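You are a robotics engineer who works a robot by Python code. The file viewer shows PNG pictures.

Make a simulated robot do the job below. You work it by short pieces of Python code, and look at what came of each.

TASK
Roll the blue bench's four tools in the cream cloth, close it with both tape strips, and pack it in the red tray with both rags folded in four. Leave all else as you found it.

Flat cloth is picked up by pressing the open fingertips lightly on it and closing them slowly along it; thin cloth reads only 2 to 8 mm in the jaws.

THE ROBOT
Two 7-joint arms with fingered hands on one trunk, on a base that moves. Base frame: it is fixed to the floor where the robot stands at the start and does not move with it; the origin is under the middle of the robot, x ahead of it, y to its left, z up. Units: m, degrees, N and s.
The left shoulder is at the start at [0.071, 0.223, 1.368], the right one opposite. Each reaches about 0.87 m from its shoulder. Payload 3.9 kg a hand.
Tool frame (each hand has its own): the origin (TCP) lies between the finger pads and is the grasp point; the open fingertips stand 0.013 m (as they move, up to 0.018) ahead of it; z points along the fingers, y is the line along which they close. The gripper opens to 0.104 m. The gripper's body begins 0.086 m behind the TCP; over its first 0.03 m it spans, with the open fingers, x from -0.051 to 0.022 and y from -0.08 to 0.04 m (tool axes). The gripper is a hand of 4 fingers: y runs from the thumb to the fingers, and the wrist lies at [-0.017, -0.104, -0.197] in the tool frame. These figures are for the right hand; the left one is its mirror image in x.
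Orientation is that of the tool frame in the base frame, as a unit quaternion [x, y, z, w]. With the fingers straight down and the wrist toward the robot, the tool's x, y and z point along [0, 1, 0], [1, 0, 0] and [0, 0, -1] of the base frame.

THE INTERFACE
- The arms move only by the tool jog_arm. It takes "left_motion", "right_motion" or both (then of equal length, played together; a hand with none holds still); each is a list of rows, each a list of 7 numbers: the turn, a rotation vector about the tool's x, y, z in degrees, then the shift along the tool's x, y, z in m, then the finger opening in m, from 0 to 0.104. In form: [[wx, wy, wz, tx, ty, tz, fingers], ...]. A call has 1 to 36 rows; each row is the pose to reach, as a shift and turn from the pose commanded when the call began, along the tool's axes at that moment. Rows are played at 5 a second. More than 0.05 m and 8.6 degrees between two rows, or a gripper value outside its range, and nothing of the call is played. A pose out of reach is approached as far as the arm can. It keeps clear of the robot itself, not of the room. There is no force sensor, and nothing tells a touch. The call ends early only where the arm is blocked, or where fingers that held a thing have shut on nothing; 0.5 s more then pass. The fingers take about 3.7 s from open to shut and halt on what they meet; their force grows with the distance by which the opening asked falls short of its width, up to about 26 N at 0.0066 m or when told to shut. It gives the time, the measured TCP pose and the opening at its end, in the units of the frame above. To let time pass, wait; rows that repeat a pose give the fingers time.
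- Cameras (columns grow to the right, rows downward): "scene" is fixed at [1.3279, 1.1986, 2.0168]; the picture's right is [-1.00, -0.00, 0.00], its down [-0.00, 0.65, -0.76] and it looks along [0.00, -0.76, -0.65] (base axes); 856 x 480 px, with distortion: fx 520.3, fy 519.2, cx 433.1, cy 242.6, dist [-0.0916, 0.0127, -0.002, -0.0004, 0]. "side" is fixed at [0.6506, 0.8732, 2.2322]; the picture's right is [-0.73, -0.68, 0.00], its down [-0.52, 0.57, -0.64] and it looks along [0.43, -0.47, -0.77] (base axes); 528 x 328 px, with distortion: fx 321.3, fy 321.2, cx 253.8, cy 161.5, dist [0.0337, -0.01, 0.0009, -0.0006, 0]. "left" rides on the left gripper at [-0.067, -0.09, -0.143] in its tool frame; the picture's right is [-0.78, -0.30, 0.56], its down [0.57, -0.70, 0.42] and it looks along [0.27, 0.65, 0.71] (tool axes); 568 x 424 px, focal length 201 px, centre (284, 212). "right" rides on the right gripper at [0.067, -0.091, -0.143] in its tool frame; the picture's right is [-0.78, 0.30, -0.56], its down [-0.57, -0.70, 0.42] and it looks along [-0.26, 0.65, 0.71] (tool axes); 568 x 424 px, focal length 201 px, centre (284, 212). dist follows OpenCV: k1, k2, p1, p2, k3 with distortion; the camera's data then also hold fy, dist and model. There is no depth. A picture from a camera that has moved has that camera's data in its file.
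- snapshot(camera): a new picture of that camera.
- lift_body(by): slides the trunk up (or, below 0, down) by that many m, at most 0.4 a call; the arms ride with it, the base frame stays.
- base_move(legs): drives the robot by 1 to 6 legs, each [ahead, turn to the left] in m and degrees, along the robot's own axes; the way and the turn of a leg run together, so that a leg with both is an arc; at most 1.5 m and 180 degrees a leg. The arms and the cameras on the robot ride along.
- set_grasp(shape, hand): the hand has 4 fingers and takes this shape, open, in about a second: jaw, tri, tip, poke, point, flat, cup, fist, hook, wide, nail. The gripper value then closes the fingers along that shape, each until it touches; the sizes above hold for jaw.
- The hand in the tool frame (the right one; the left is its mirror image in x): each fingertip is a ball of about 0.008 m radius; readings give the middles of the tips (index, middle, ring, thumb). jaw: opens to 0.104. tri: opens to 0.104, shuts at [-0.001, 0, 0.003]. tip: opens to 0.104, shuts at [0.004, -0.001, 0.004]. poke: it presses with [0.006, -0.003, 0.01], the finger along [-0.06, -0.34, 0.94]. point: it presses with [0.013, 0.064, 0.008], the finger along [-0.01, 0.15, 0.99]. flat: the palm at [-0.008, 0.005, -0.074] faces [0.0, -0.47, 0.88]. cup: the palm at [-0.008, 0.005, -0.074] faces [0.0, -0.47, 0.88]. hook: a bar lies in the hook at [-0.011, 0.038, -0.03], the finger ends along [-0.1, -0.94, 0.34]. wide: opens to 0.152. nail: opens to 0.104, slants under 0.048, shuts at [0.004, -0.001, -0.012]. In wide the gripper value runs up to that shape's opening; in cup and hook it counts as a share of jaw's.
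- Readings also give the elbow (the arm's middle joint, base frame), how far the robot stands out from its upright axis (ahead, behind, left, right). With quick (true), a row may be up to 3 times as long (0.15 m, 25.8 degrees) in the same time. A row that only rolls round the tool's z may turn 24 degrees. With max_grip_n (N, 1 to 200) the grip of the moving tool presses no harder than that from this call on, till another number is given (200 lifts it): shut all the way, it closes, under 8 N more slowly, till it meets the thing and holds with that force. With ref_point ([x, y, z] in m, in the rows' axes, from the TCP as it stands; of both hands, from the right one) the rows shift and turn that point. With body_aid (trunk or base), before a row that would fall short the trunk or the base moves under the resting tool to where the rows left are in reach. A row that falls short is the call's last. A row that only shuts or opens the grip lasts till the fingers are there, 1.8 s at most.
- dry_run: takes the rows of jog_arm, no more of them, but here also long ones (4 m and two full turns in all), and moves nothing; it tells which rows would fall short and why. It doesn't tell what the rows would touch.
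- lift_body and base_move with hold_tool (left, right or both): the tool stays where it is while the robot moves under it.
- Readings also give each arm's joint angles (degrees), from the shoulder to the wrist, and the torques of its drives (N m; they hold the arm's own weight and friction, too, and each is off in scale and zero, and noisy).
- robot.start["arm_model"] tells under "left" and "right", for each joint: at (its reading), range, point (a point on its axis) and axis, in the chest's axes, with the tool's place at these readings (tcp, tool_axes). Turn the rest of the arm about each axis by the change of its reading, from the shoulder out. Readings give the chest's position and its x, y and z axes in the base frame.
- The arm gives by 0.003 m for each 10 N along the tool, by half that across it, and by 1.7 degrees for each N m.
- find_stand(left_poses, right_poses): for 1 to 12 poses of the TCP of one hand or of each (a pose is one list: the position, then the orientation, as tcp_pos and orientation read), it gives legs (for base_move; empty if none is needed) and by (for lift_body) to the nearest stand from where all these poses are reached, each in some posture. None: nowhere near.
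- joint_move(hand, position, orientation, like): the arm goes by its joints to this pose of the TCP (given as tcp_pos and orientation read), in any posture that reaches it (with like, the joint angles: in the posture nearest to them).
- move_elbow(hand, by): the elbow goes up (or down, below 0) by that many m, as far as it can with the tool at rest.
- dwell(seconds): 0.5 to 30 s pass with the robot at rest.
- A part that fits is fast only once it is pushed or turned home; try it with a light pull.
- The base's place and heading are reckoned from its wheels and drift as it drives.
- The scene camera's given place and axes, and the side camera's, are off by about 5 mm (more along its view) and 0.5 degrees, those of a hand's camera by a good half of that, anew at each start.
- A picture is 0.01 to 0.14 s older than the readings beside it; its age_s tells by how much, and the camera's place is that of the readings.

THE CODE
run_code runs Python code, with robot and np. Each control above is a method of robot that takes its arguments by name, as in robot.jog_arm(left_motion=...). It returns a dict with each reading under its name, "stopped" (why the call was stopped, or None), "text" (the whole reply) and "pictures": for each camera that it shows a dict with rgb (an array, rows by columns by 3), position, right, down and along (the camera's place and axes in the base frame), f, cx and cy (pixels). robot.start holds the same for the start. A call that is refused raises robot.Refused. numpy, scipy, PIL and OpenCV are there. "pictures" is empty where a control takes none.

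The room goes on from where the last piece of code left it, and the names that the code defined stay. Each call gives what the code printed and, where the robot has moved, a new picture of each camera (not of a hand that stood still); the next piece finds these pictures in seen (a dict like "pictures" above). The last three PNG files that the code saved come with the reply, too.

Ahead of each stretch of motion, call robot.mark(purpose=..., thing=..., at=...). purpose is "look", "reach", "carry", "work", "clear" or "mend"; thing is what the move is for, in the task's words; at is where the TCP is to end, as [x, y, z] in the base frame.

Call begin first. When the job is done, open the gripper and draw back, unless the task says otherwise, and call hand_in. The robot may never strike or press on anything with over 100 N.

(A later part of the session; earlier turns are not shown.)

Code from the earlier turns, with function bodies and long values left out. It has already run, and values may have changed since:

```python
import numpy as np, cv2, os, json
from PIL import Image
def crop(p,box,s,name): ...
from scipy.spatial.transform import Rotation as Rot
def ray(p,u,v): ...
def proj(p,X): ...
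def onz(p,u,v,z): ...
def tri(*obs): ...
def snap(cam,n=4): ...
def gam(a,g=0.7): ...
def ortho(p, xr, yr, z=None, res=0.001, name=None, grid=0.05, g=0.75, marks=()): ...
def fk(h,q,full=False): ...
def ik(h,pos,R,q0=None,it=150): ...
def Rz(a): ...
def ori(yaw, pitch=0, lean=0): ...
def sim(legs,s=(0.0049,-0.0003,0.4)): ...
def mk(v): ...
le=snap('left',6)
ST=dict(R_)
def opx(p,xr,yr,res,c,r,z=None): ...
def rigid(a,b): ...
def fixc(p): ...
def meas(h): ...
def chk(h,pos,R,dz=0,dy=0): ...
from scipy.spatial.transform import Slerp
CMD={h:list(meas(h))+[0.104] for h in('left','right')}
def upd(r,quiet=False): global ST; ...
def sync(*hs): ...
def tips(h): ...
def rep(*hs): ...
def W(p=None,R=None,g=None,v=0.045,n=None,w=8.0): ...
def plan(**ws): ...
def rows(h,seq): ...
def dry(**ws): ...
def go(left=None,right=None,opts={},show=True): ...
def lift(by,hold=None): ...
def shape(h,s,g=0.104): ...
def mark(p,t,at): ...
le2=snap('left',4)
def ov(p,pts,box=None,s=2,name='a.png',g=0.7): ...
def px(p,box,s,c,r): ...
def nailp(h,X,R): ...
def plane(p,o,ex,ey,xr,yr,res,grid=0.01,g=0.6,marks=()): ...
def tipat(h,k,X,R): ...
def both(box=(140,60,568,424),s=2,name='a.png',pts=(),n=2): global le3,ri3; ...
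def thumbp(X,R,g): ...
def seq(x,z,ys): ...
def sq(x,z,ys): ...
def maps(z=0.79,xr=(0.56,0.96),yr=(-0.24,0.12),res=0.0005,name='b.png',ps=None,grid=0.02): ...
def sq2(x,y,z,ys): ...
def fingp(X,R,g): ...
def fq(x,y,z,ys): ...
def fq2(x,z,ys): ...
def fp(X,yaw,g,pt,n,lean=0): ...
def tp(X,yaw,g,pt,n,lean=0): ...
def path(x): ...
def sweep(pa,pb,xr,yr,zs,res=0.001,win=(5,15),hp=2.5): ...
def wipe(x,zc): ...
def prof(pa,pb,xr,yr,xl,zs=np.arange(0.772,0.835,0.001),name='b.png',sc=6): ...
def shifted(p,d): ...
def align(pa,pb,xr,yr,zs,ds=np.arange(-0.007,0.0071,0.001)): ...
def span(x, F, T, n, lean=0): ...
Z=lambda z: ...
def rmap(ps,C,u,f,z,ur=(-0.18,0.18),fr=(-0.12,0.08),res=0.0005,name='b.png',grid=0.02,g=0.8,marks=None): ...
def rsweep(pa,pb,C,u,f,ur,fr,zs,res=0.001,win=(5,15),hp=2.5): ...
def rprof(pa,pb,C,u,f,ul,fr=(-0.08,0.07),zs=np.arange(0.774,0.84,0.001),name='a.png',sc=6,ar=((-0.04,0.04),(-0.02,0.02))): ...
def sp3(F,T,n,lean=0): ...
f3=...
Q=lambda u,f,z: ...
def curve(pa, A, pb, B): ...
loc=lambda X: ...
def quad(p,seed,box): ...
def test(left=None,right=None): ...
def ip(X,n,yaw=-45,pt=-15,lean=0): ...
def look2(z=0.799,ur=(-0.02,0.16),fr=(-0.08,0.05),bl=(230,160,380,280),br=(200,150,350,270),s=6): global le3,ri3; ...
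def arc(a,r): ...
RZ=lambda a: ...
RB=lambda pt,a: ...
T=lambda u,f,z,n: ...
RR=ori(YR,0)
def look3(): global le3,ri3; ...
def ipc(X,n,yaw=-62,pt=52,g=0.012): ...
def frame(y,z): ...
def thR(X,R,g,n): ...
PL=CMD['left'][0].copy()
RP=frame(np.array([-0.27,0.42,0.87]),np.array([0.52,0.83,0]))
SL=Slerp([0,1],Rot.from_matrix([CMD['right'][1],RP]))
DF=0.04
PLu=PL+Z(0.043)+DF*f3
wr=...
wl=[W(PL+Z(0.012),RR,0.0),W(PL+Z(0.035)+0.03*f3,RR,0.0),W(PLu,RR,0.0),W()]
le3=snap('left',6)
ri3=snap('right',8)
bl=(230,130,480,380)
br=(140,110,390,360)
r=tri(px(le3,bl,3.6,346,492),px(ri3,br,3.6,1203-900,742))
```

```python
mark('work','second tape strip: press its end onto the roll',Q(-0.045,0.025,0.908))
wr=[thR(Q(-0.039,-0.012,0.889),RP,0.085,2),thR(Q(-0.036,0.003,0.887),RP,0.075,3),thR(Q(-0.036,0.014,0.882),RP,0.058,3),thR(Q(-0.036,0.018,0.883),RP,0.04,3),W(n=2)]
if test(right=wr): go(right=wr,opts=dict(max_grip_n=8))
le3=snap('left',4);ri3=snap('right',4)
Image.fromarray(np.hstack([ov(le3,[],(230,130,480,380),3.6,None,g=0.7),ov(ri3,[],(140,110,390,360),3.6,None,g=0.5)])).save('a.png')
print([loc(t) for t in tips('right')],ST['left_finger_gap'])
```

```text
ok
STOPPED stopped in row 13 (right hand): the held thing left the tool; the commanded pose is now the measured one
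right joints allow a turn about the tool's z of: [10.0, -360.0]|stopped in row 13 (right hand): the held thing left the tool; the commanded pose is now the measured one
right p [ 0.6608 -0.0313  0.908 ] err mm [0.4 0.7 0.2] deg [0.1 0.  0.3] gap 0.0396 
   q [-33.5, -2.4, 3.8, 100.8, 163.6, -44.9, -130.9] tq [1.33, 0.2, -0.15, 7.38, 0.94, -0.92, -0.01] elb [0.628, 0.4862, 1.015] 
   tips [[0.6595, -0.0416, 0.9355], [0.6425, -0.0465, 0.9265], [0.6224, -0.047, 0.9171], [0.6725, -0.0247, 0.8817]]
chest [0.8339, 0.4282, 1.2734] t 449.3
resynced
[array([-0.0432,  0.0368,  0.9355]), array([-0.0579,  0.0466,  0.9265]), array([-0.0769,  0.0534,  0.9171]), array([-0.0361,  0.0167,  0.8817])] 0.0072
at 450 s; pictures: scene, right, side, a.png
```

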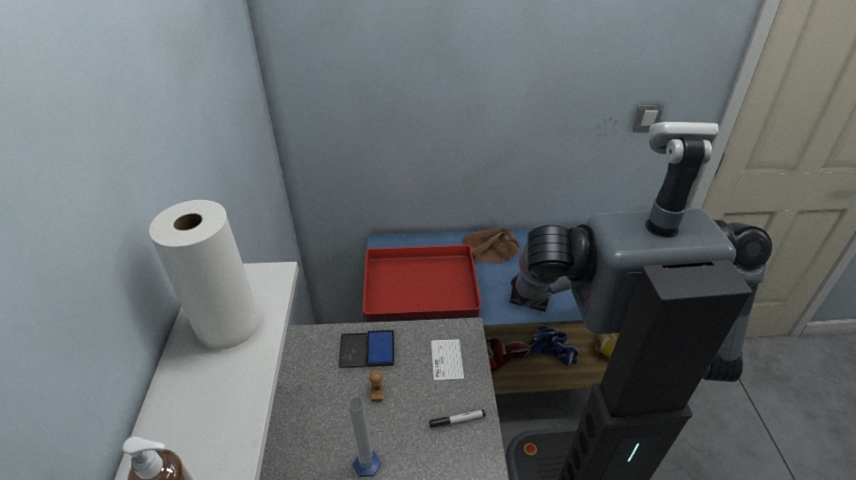

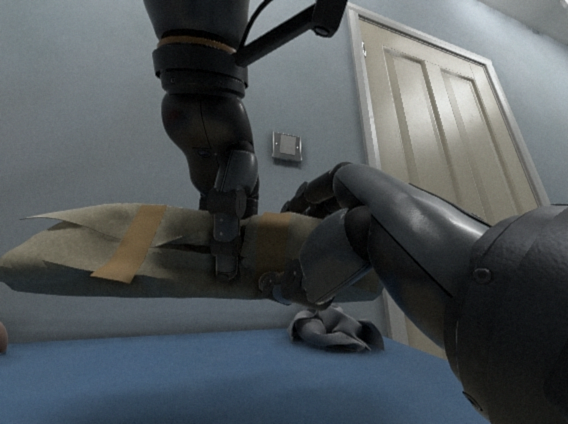

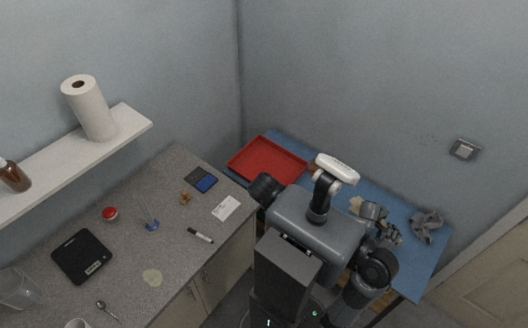

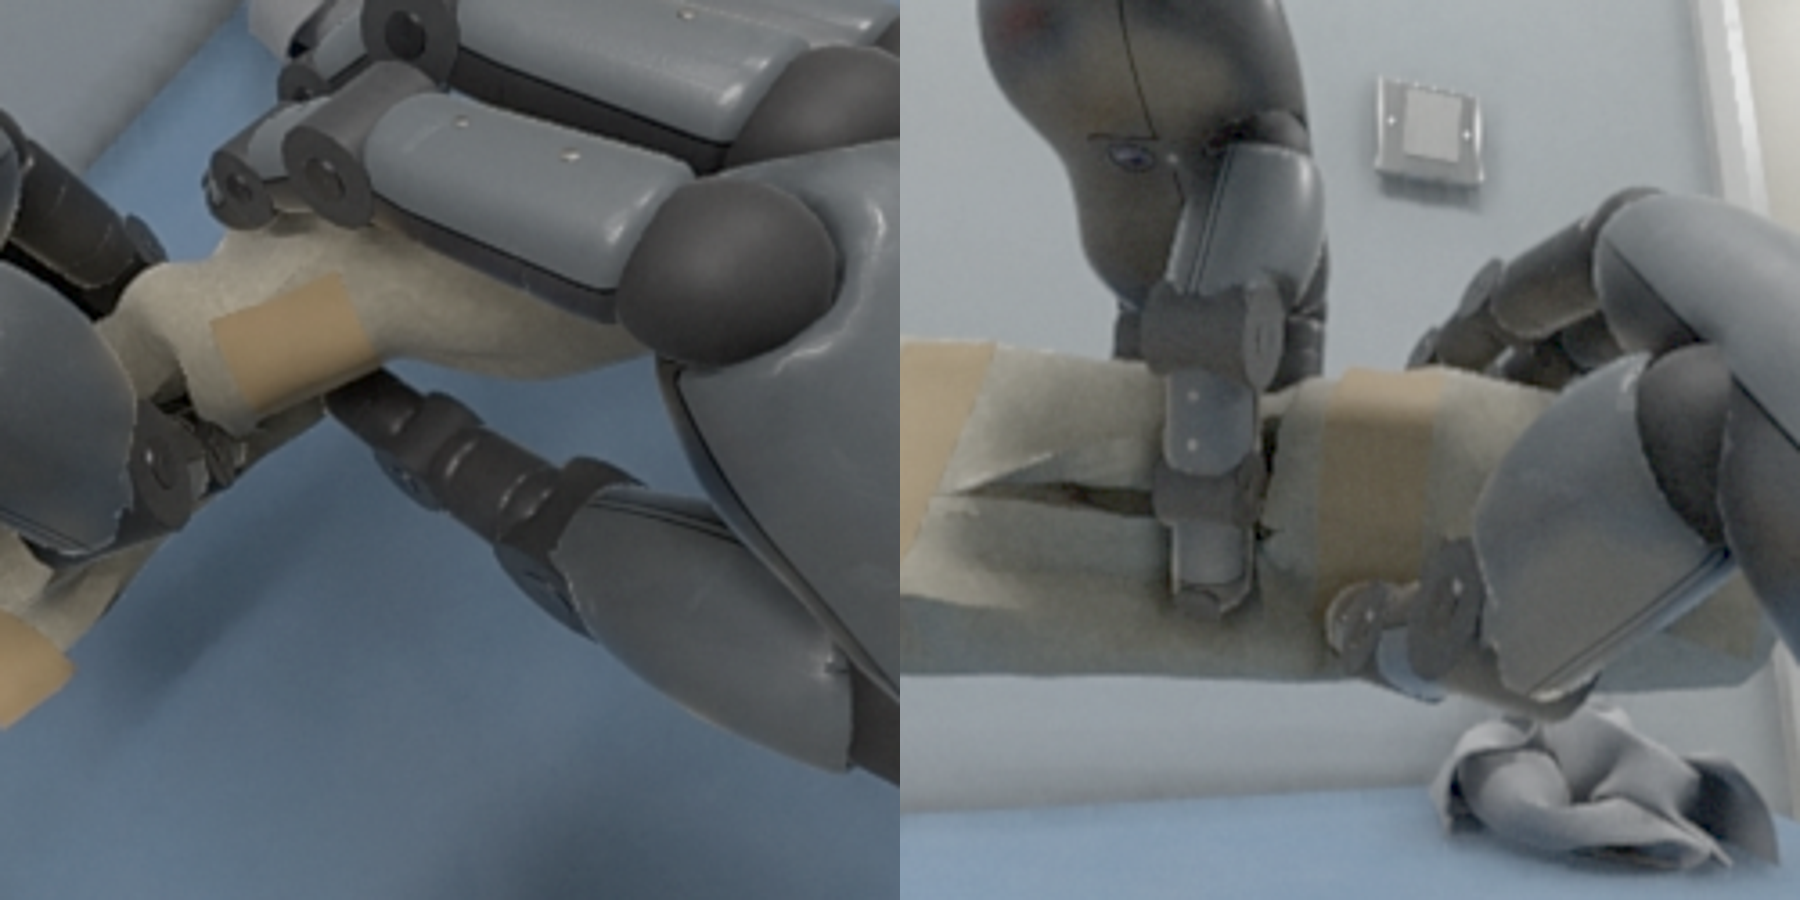

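```python
mark('clear','second tape strip',Q(-0.09,-0.04,0.93))
wr=[thR(Q(-0.036,0.021,0.881),RP,0.04,1),thR(Q(-0.036,0.021,0.881),RP,0.04,1),thR(Q(-0.038,0.008,0.876),RP,0.065,3),thR(Q(-0.06,-0.035,0.88),RP,0.085,3),thR(Q(-0.085,-0.06,0.886),RP,0.085,2)]
if test(right=wr): go(right=wr)
le3=snap('left',4);ri3=snap('right',6)
Image.fromarray(np.hstack([ov(le3,[],(230,130,480,380),3.6,None,g=0.7),ov(ri3,[],(100,150,300,350),4.5,None,g=0.5)])).save('a.png')
```

```text
ok
right joints allow a turn about the tool's z of: [10.0, -150.0]
right p [0.6288 0.0504 0.9308] err mm [-0.4  0.2  0.4] deg [ 0.2 -0.1 -0.3] gap 0.085 
   q [-48.9, -1.3, 5.0, 111.5, 164.3, -49.8, -125.9] tq [-1.71, 0.88, 0.45, 7.28, 0.98, -1.04, -0.07] elb [0.6322, 0.5518, 1.06] 
   tips [[0.62, 0.0334, 0.9784], [0.6012, 0.0284, 0.9679], [0.5806, 0.0277, 0.9583], [0.6494, 0.064, 0.8847]]
chest [0.8339, 0.4285, 1.2734] t 452.1
at 452 s; pictures: scene, right, side, a.png
```

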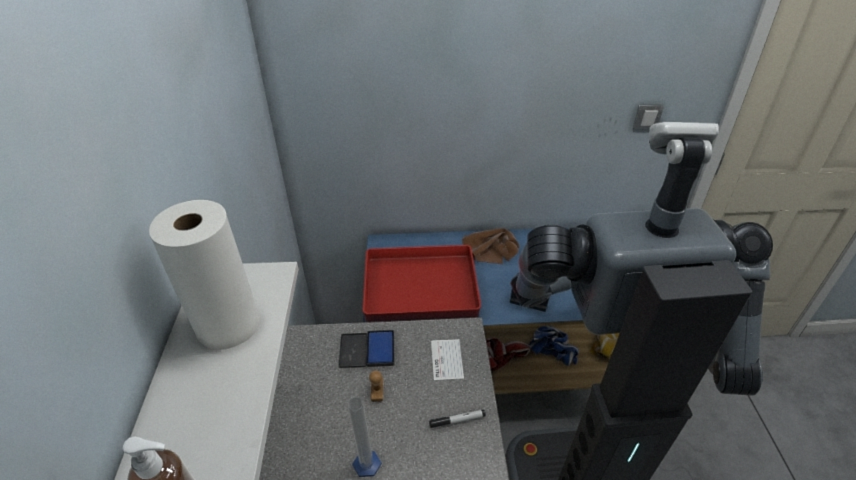

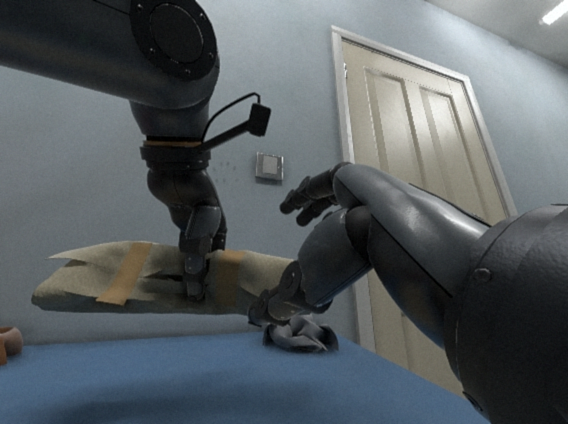

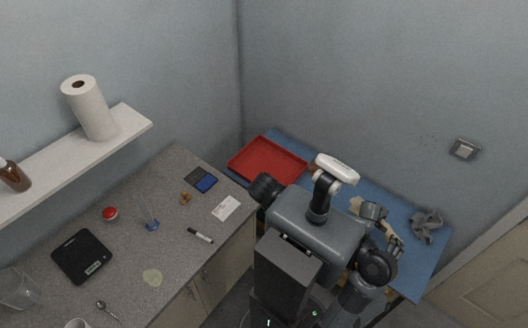

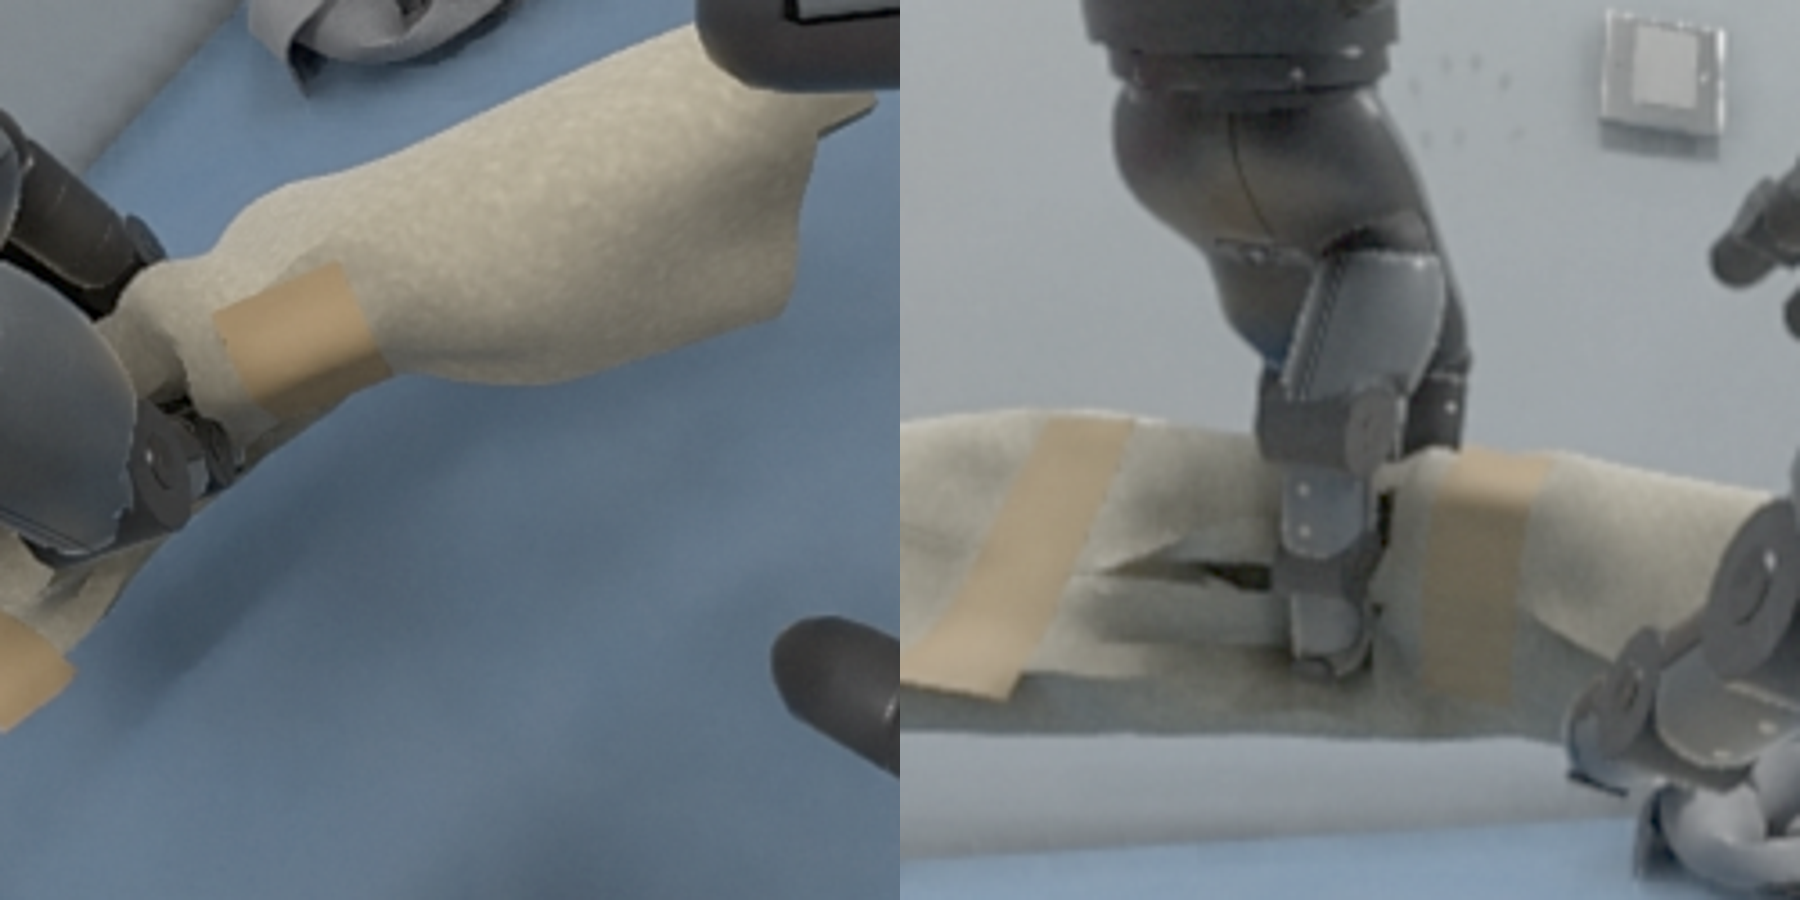

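```python
wl=[W(np.array([0.80,-0.07,0.92]),ori(-99,0),0.0,n=4),W(np.array([0.95,-0.10,0.925]),ori(-96,0),0.0,n=5),W(np.array([1.15,-0.11,0.92]),ori(-93,0),0.0,n=6),W(np.array([1.30,-0.11,0.905]),ori(-90.5,0),0.0,n=5),W(np.array([1.335,-0.11,0.885]),ori(-90,0),0.0,n=3)]
SL=Slerp([0,1],Rot.from_matrix([CMD['right'][1],ori(-85,12)]))
wr=[W(np.array([0.59,0.04,0.935]),SL(0.2).as_matrix(),0.085,n=4),W(np.array([0.58,0.0,0.94]),SL(0.5).as_matrix(),0.085,n=5),W(np.array([0.58,-0.06,0.935]),SL(0.8).as_matrix(),0.085,n=6),W(np.array([0.58,-0.12,0.92]),SL(1).as_matrix(),0.085,n=5),W(n=3)]
print(test(left=wl,right=wr))
for p_ in ([1.335,-0.11,0.885],[1.335,-0.115,0.805]): print(chk('left',p_,ori(-90,0)))
test(left=wl+[W(np.array([1.335,-0.118,0.803]),ori(-90,0),0.0)])
```

```text
right hand would fall short: row 15, 17, 18, 19, 20, 21, 22, 23 (row 15: joint 5 at its end (1 is at the shoulder); short by 0.008 m and 3.0 degrees; another posture of the arm reaches the last pose; with body_aid the robot looks for a place from which the rows are in reach)
False
(array([  5.,  68., -21.,  94.,  57., -41.,  16.]), 0.0, array([1.33, 0.34, 1.16]))
(array([ 13.,  66., -39.,  82.,  56., -28.,  18.]), 0.0, array([1.32, 0.31, 1.15]))
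ok
at 452 s; pictures: scene, side
```

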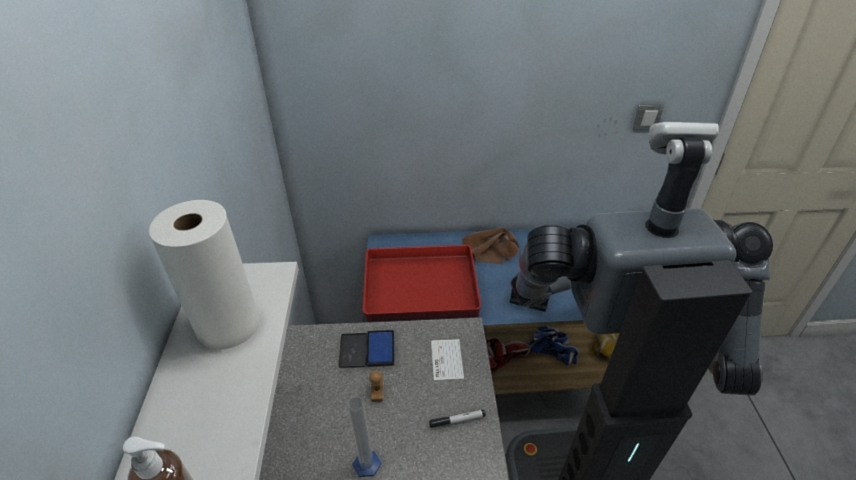

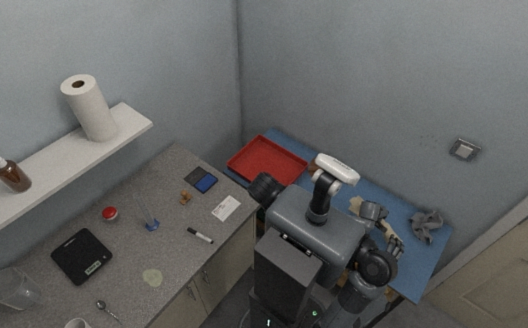

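```python
SL=Slerp([0,1],Rot.from_matrix([CMD['right'][1],ori(-52,0)]))
wr=[W(np.array([0.57,0.06,0.935]),SL(0.25).as_matrix(),0.085,n=4),W(np.array([0.54,0.04,0.935]),SL(0.6).as_matrix(),0.085,n=5),W(np.array([0.56,-0.03,0.935]),SL(0.95).as_matrix(),0.085,n=6),W(np.array([0.58,-0.10,0.925]),ori(-75,8),0.085,n=5),W(np.array([0.585,-0.125,0.915]),ori(-85,12),0.085,n=3)]
mark('carry','tool roll',[1.335,-0.11,0.885])
if test(left=wl,right=wr):
    go(left=wl,right=wr,opts=dict(max_grip_n=20))
    both((0,0,568,424),1.55,'a.png',n=3)
    Image.fromarray(ortho(le3,(1.1,1.6),(-0.24,0.16),z=0.827,res=0.0005,grid=0.02,marks=list(tips('left')))).save('b.png')
```

```text
right hand would fall short: row 19, 20, 21, 22, 23 (row 19: joint 2, 5 at its end (1 is at the shoulder); short by 0.015 m and 5.0 degrees; another posture of the arm reaches the last pose; with body_aid the robot looks for a place from which the rows are in reach)
at 452 s; pictures: scene, side
```

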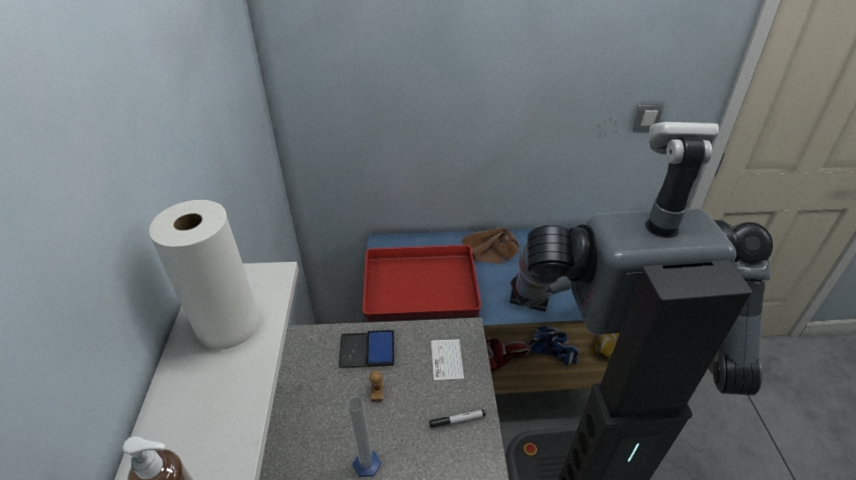

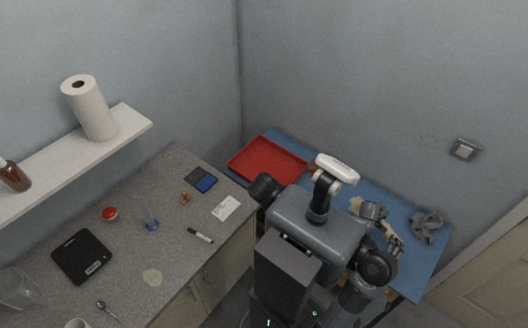

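```python
if test(left=wl):
    go(left=wl,opts=dict(max_grip_n=20))
    le3=snap('left',3);ov(le3,[],None,2,'a.png')
    Image.fromarray(ortho(le3,(1.1,1.6),(-0.24,0.16),z=0.827,res=0.0005,grid=0.02,marks=list(tips('left')))).save('b.png')
```

```text
ok
left joints allow a turn about the tool's z of: [90.0, -160.0]
left p [ 1.3354 -0.1125  0.8853] err mm [ 0.4 -2.5  0.3] deg [-0.3 -0.  -0.5] gap 0.0072 
   q [3.3, 60.2, -12.5, 93.4, 53.8, -47.0, 9.4] tq [9.57, 10.22, 8.92, 4.45, -0.95, 0.9, 0.09] elb [1.309, 0.3391, 1.126] 
   tips [[1.327, -0.1229, 0.8829], [1.3464, -0.1226, 0.883], [1.3655, -0.1213, 0.8845], [1.3357, -0.1072, 0.8853]]
chest [0.8345, 0.4282, 1.2739] t 457.0
at 457 s; pictures: scene, left, side, a.png, b.png
```

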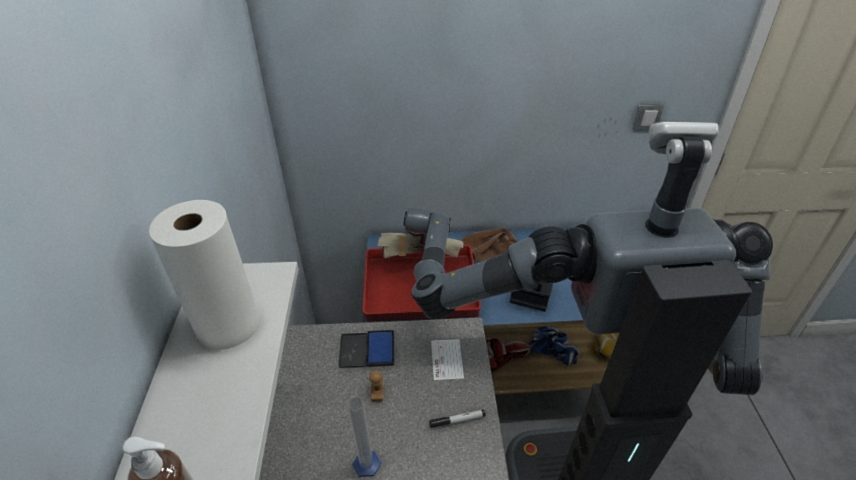

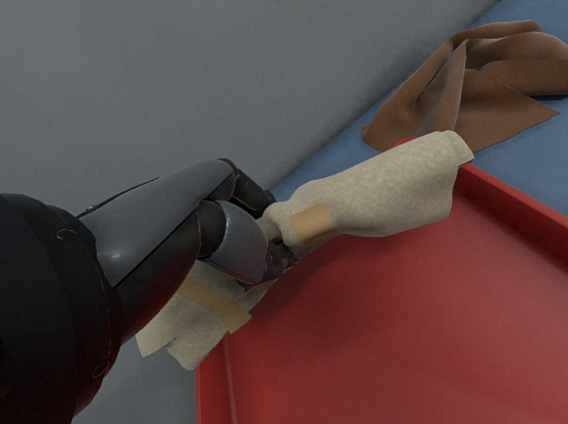

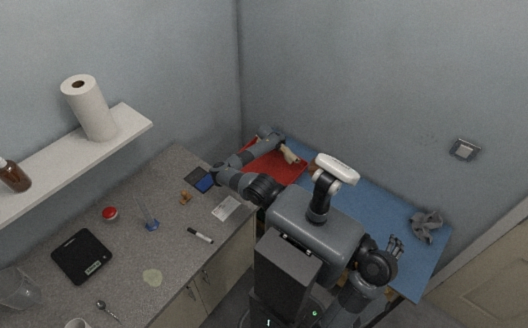

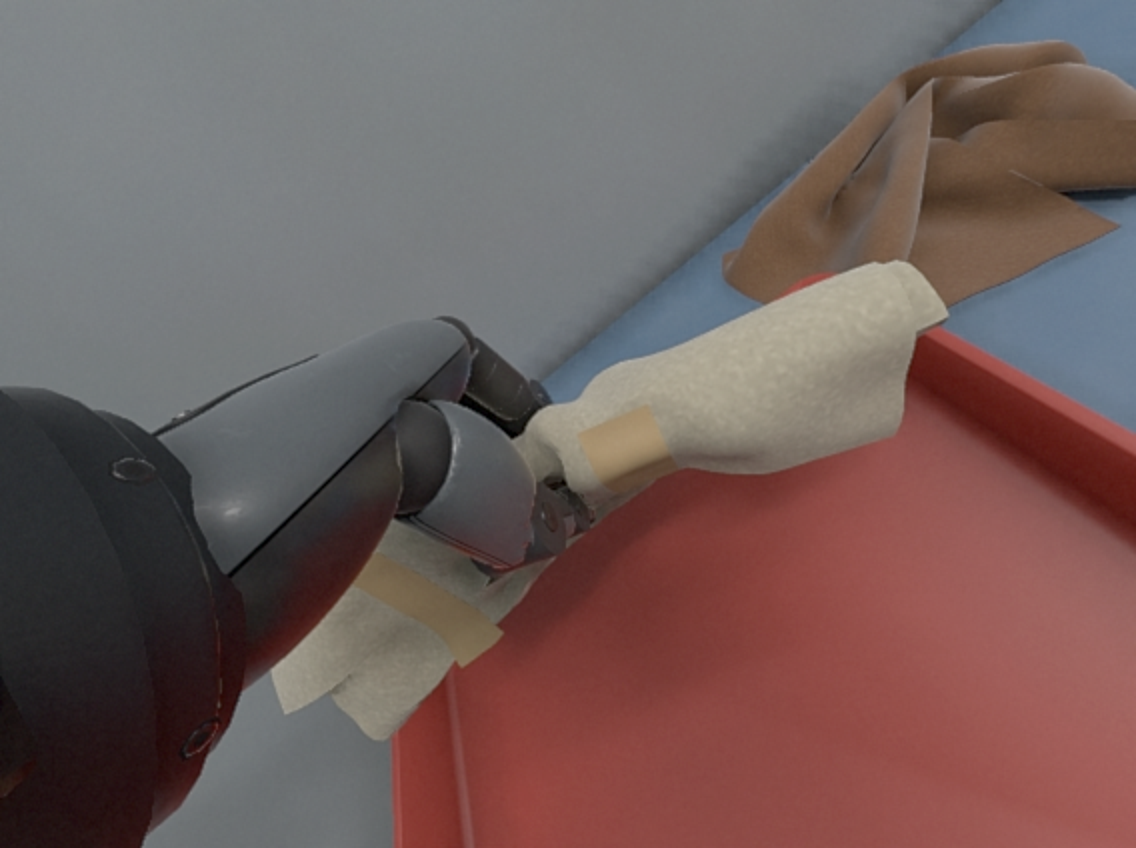

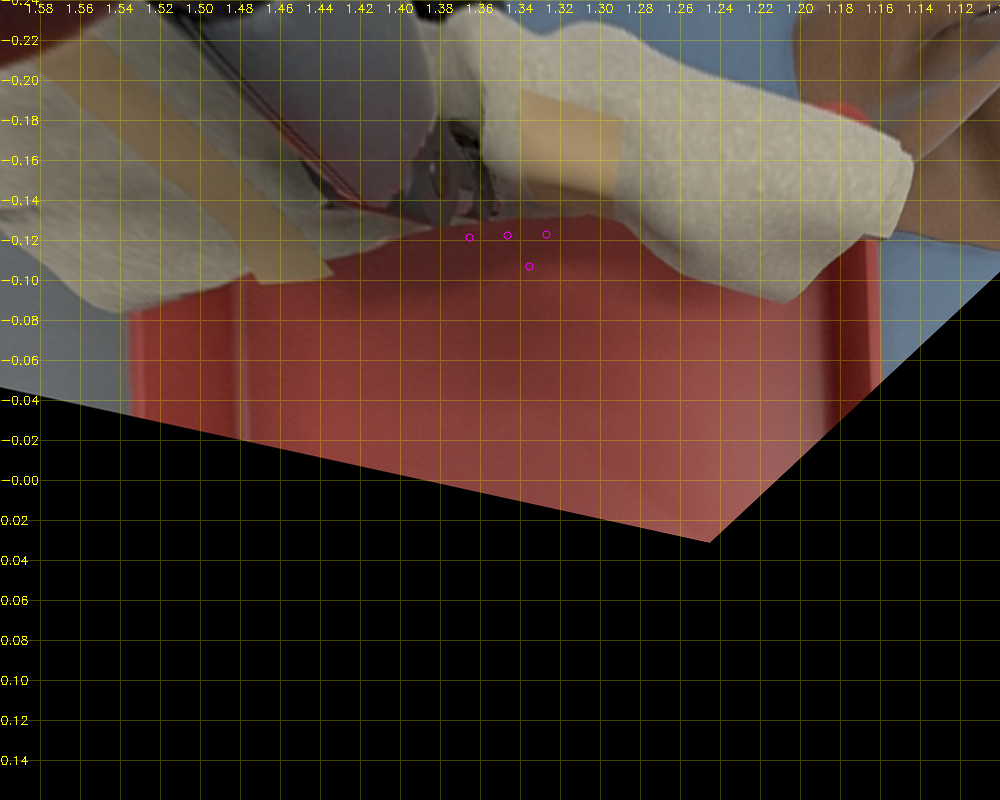

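```python
rep('left')
PT=np.array([1.342,-0.119,0.803])
mark('carry','tool roll',PT)
wl=[W(PT+Z(0.035),ori(-89,0),0.0,n=3),W(PT+Z(0.008),ori(-89,0),0.0,n=3),W(PT,ori(-89,0),0.0,n=2)]
if test(left=wl): go(left=wl)
le3=snap('left',3);ov(le3,[],None,2,'a.png')
sc=snap('scene',4);Image.fromarray(gam(sc['rgb'],0.8)[205:325,350:530]).resize((1260,840),Image.BICUBIC).save('b.png')
```

```text
left p [ 1.3354 -0.1125  0.8853] err mm [ 0.4 -2.5  0.3] deg [-0.3 -0.  -0.5] gap 0.0072 
   q [3.3, 60.2, -12.5, 93.4, 53.8, -47.0, 9.4] tq [9.57, 10.22, 8.92, 4.45, -0.95, 0.9, 0.09] elb [1.309, 0.3391, 1.126] 
   tips [[1.327, -0.1229, 0.8829], [1.3464, -0.1226, 0.883], [1.3655, -0.1213, 0.8845], [1.3357, -0.1072, 0.8853]]
chest [0.8345, 0.4282, 1.2739] t 457.0
ok
left joints allow a turn about the tool's z of: [60.0, -130.0]
left p [ 1.3418 -0.1217  0.8053] err mm [-0.2 -2.7  2.3] deg [-0.3 -0.  -0.2] gap 0.0072 
   q [8.3, 52.1, -18.7, 79.0, 51.1, -39.1, 4.5] tq [9.42, 9.59, 7.14, 4.58, -0.7, 0.7, 0.09] elb [1.2839, 0.3152, 1.0949] 
   tips [[1.3336, -0.1323, 0.8029], [1.353, -0.1316, 0.803], [1.3721, -0.1299, 0.8045], [1.342, -0.1164, 0.8053]]
chest [0.8341, 0.4289, 1.2738] t 459.2
at 459 s; pictures: scene, left, side, a.png, b.png
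```

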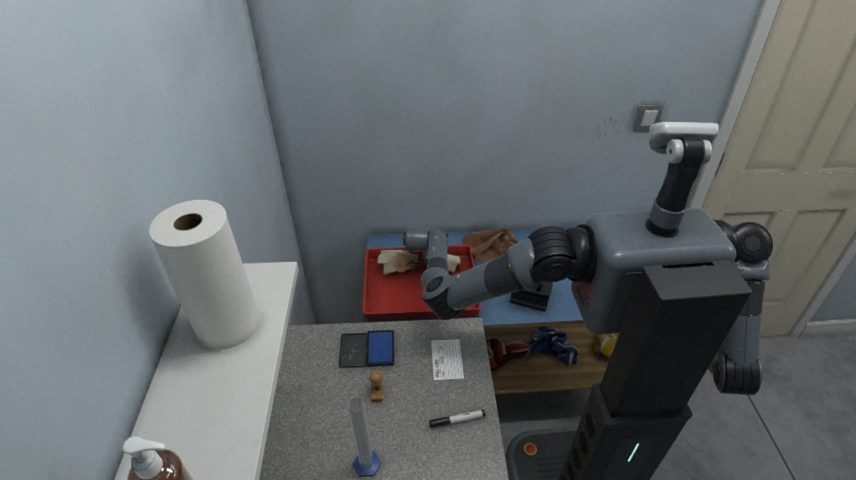

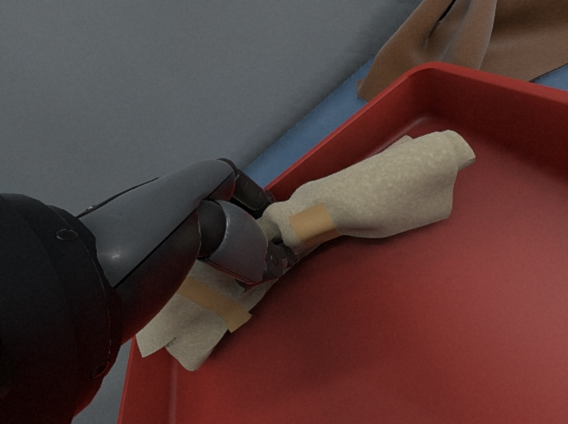

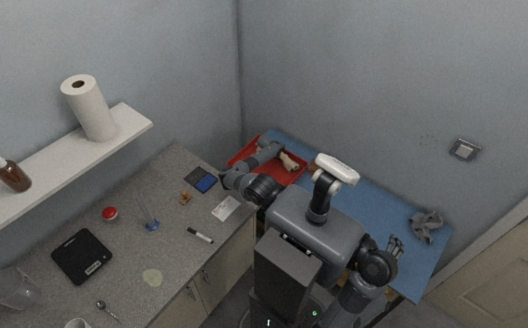

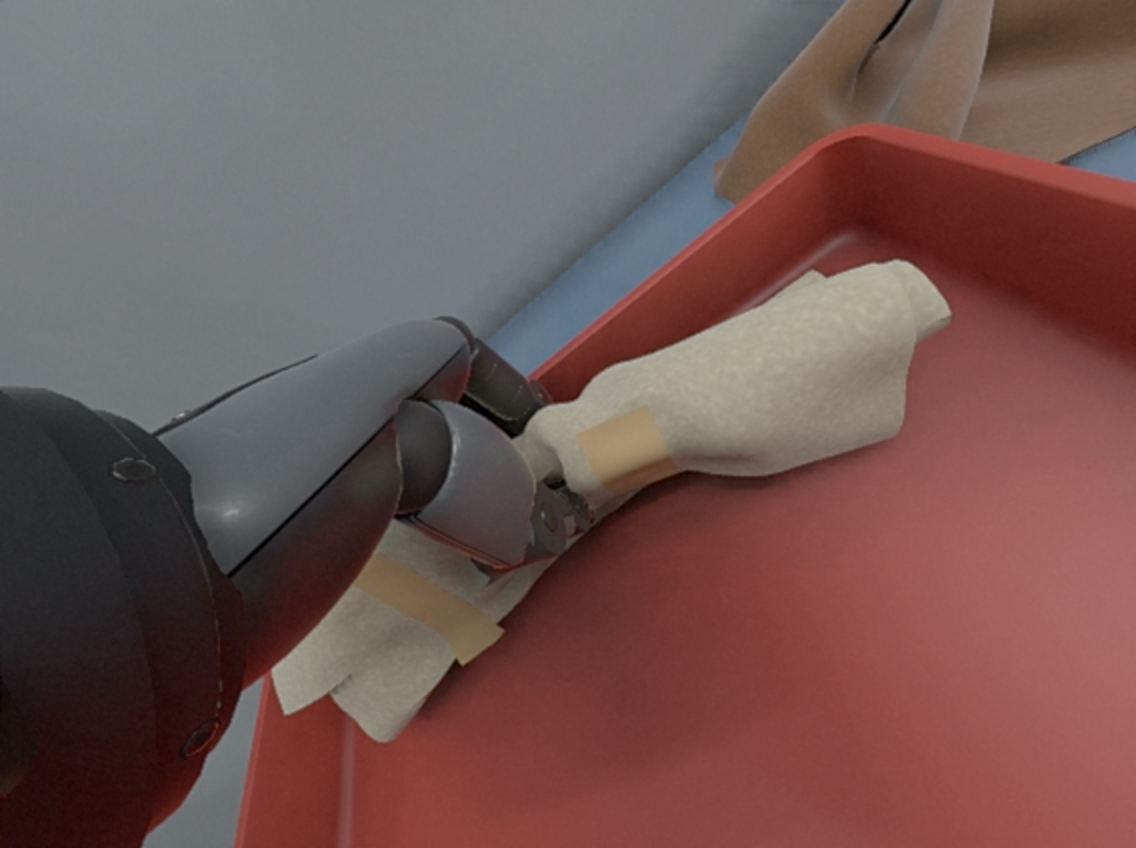

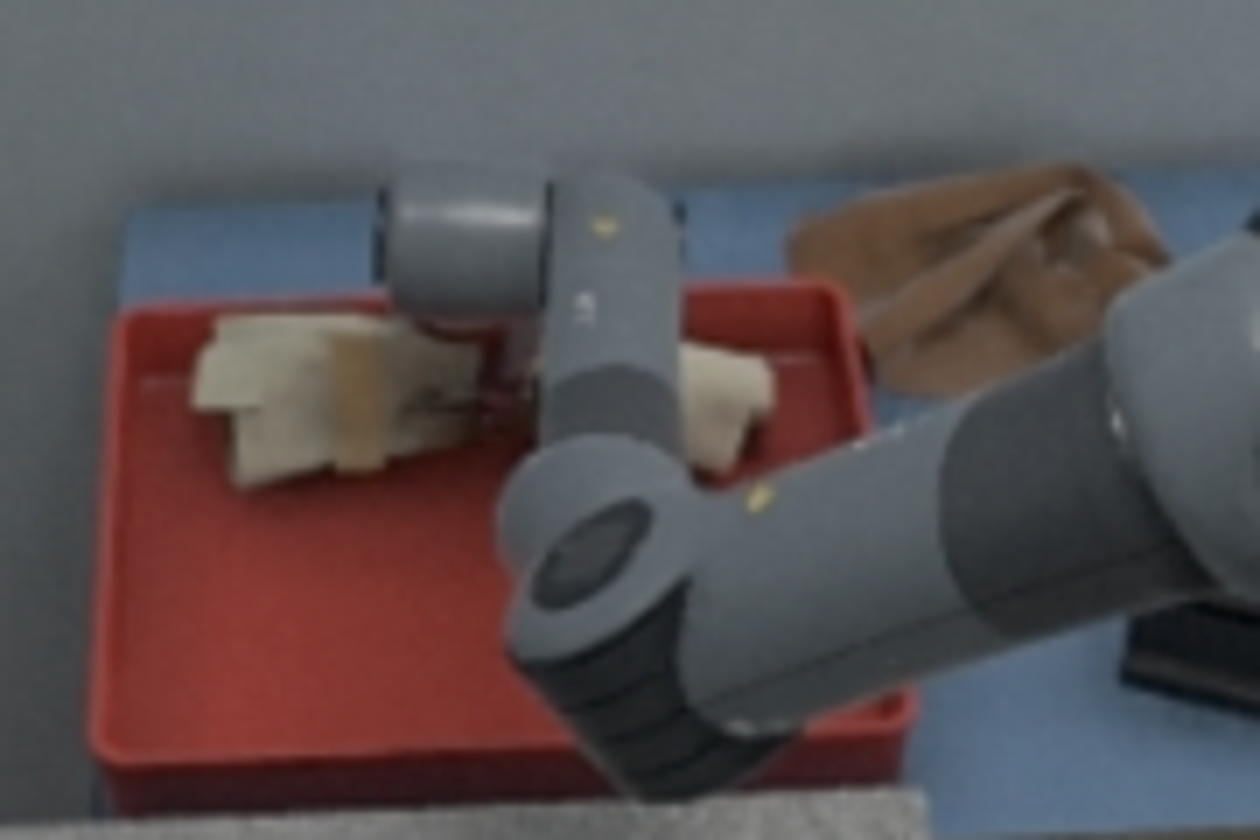

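```python
mark('clear','tool roll',[1.30,-0.09,0.93])
R_=ori(-89,0)
wl=[W(PT+np.array([0,0.001,-0.003]),R_,0.02,n=3),W(PT+np.array([0,0.003,-0.003]),R_,0.045,n=4),W(PT+np.array([0,0.004,0.0]),R_,0.068,n=4),W(PT+np.array([0,0.004,0.03]),R_,0.075,n=3),W(PT+np.array([0,0.006,0.075]),R_,0.075,n=2),W(np.array([1.30,-0.09,0.93]),R_,0.075,n=2)]
if test(left=wl): go(left=wl)
le3=snap('left',4);ov(le3,[],None,2,'a.png');LTR=le3
sc=snap('scene',4);Image.fromarray(gam(sc['rgb'],0.8)[205:325,350:530]).resize((1260,840),Image.BICUBIC).save('b.png')
```

```text
ok
left joints allow a turn about the tool's z of: [180.0, -200.0]
left p [ 1.3003 -0.0924  0.9307] err mm [ 0.3 -2.4  0.7] deg [-0.5  0.1 -0.1] gap 0.076 
   q [-3.3, 63.9, -7.8, 107.0, 49.8, -51.9, 20.2] tq [8.61, 10.3, 8.74, 3.85, -0.86, 0.71, -0.01] elb [1.3189, 0.3659, 1.142] 
   tips [[1.2893, -0.1379, 0.9269], [1.3123, -0.1384, 0.9269], [1.3336, -0.1375, 0.9306], [1.3003, -0.0466, 0.927]]
chest [0.8347, 0.4276, 1.274] t 465.1
at 465 s; pictures: scene, left, side, a.png, b.png
```

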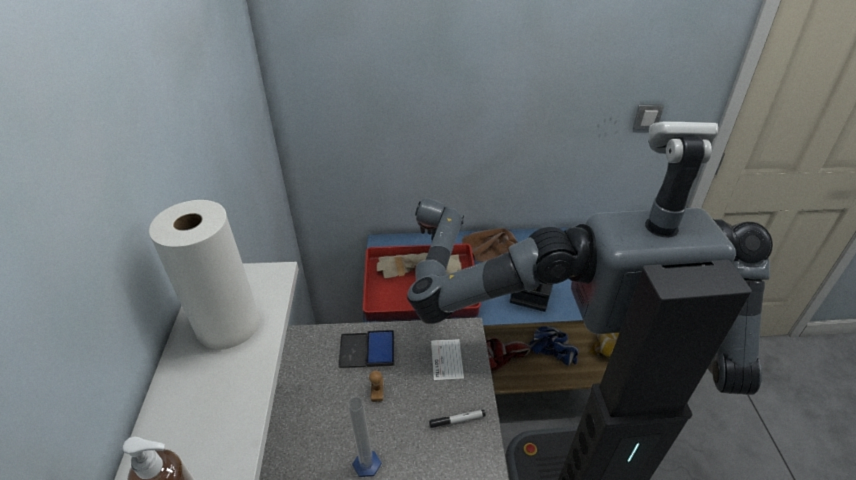

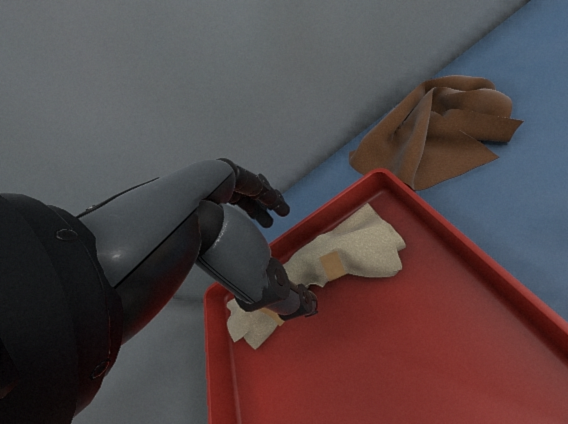

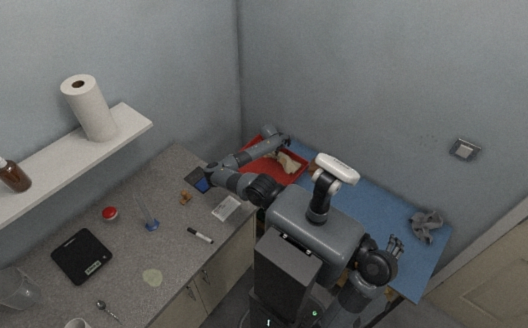

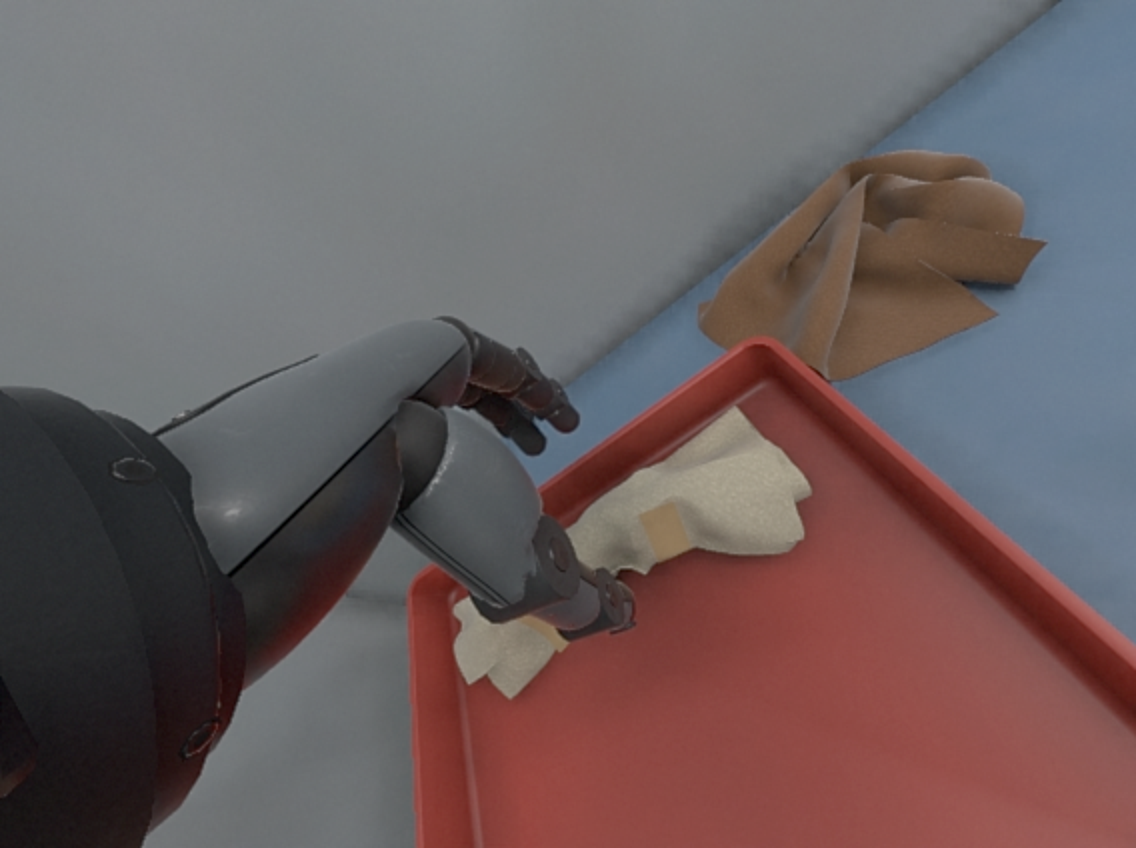

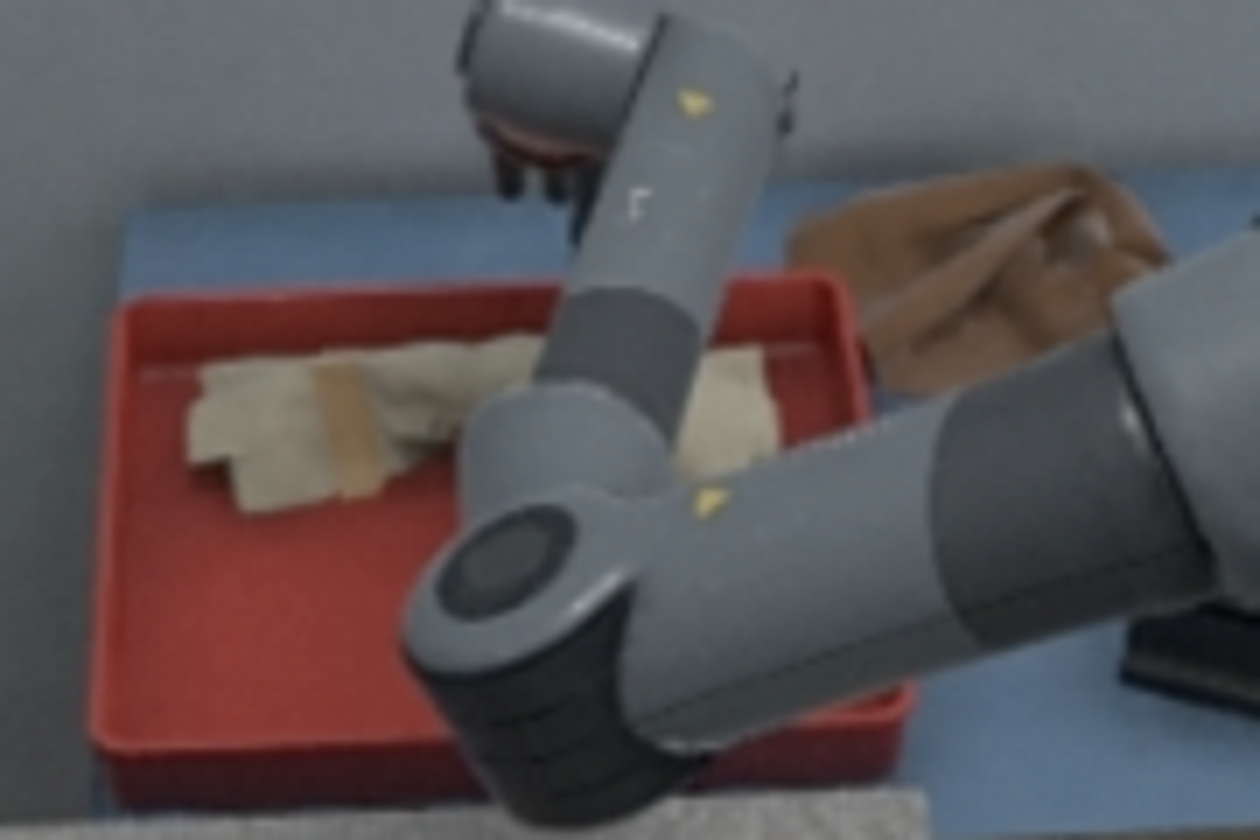

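```python
LTR=snap('left',8)
ov(LTR,[],(340,60,540,200),8,'a.png',g=0.6)
a=ov(le2,[],(230,290,568,424),4.5,None,g=0.6);b=ov(le,[],(260,190,380,300),5.48,None,g=0.6)
Image.fromarray(np.hstack([a[:602],b[:602]])).save('b.png')
Image.fromarray(ortho(LTR,(0.92,1.24),(-0.35,-0.08),z=0.785,res=0.0003,grid=0.02,marks=[])).save('c.png')
```

```text
at 465 s; pictures: a.png, c.png
```

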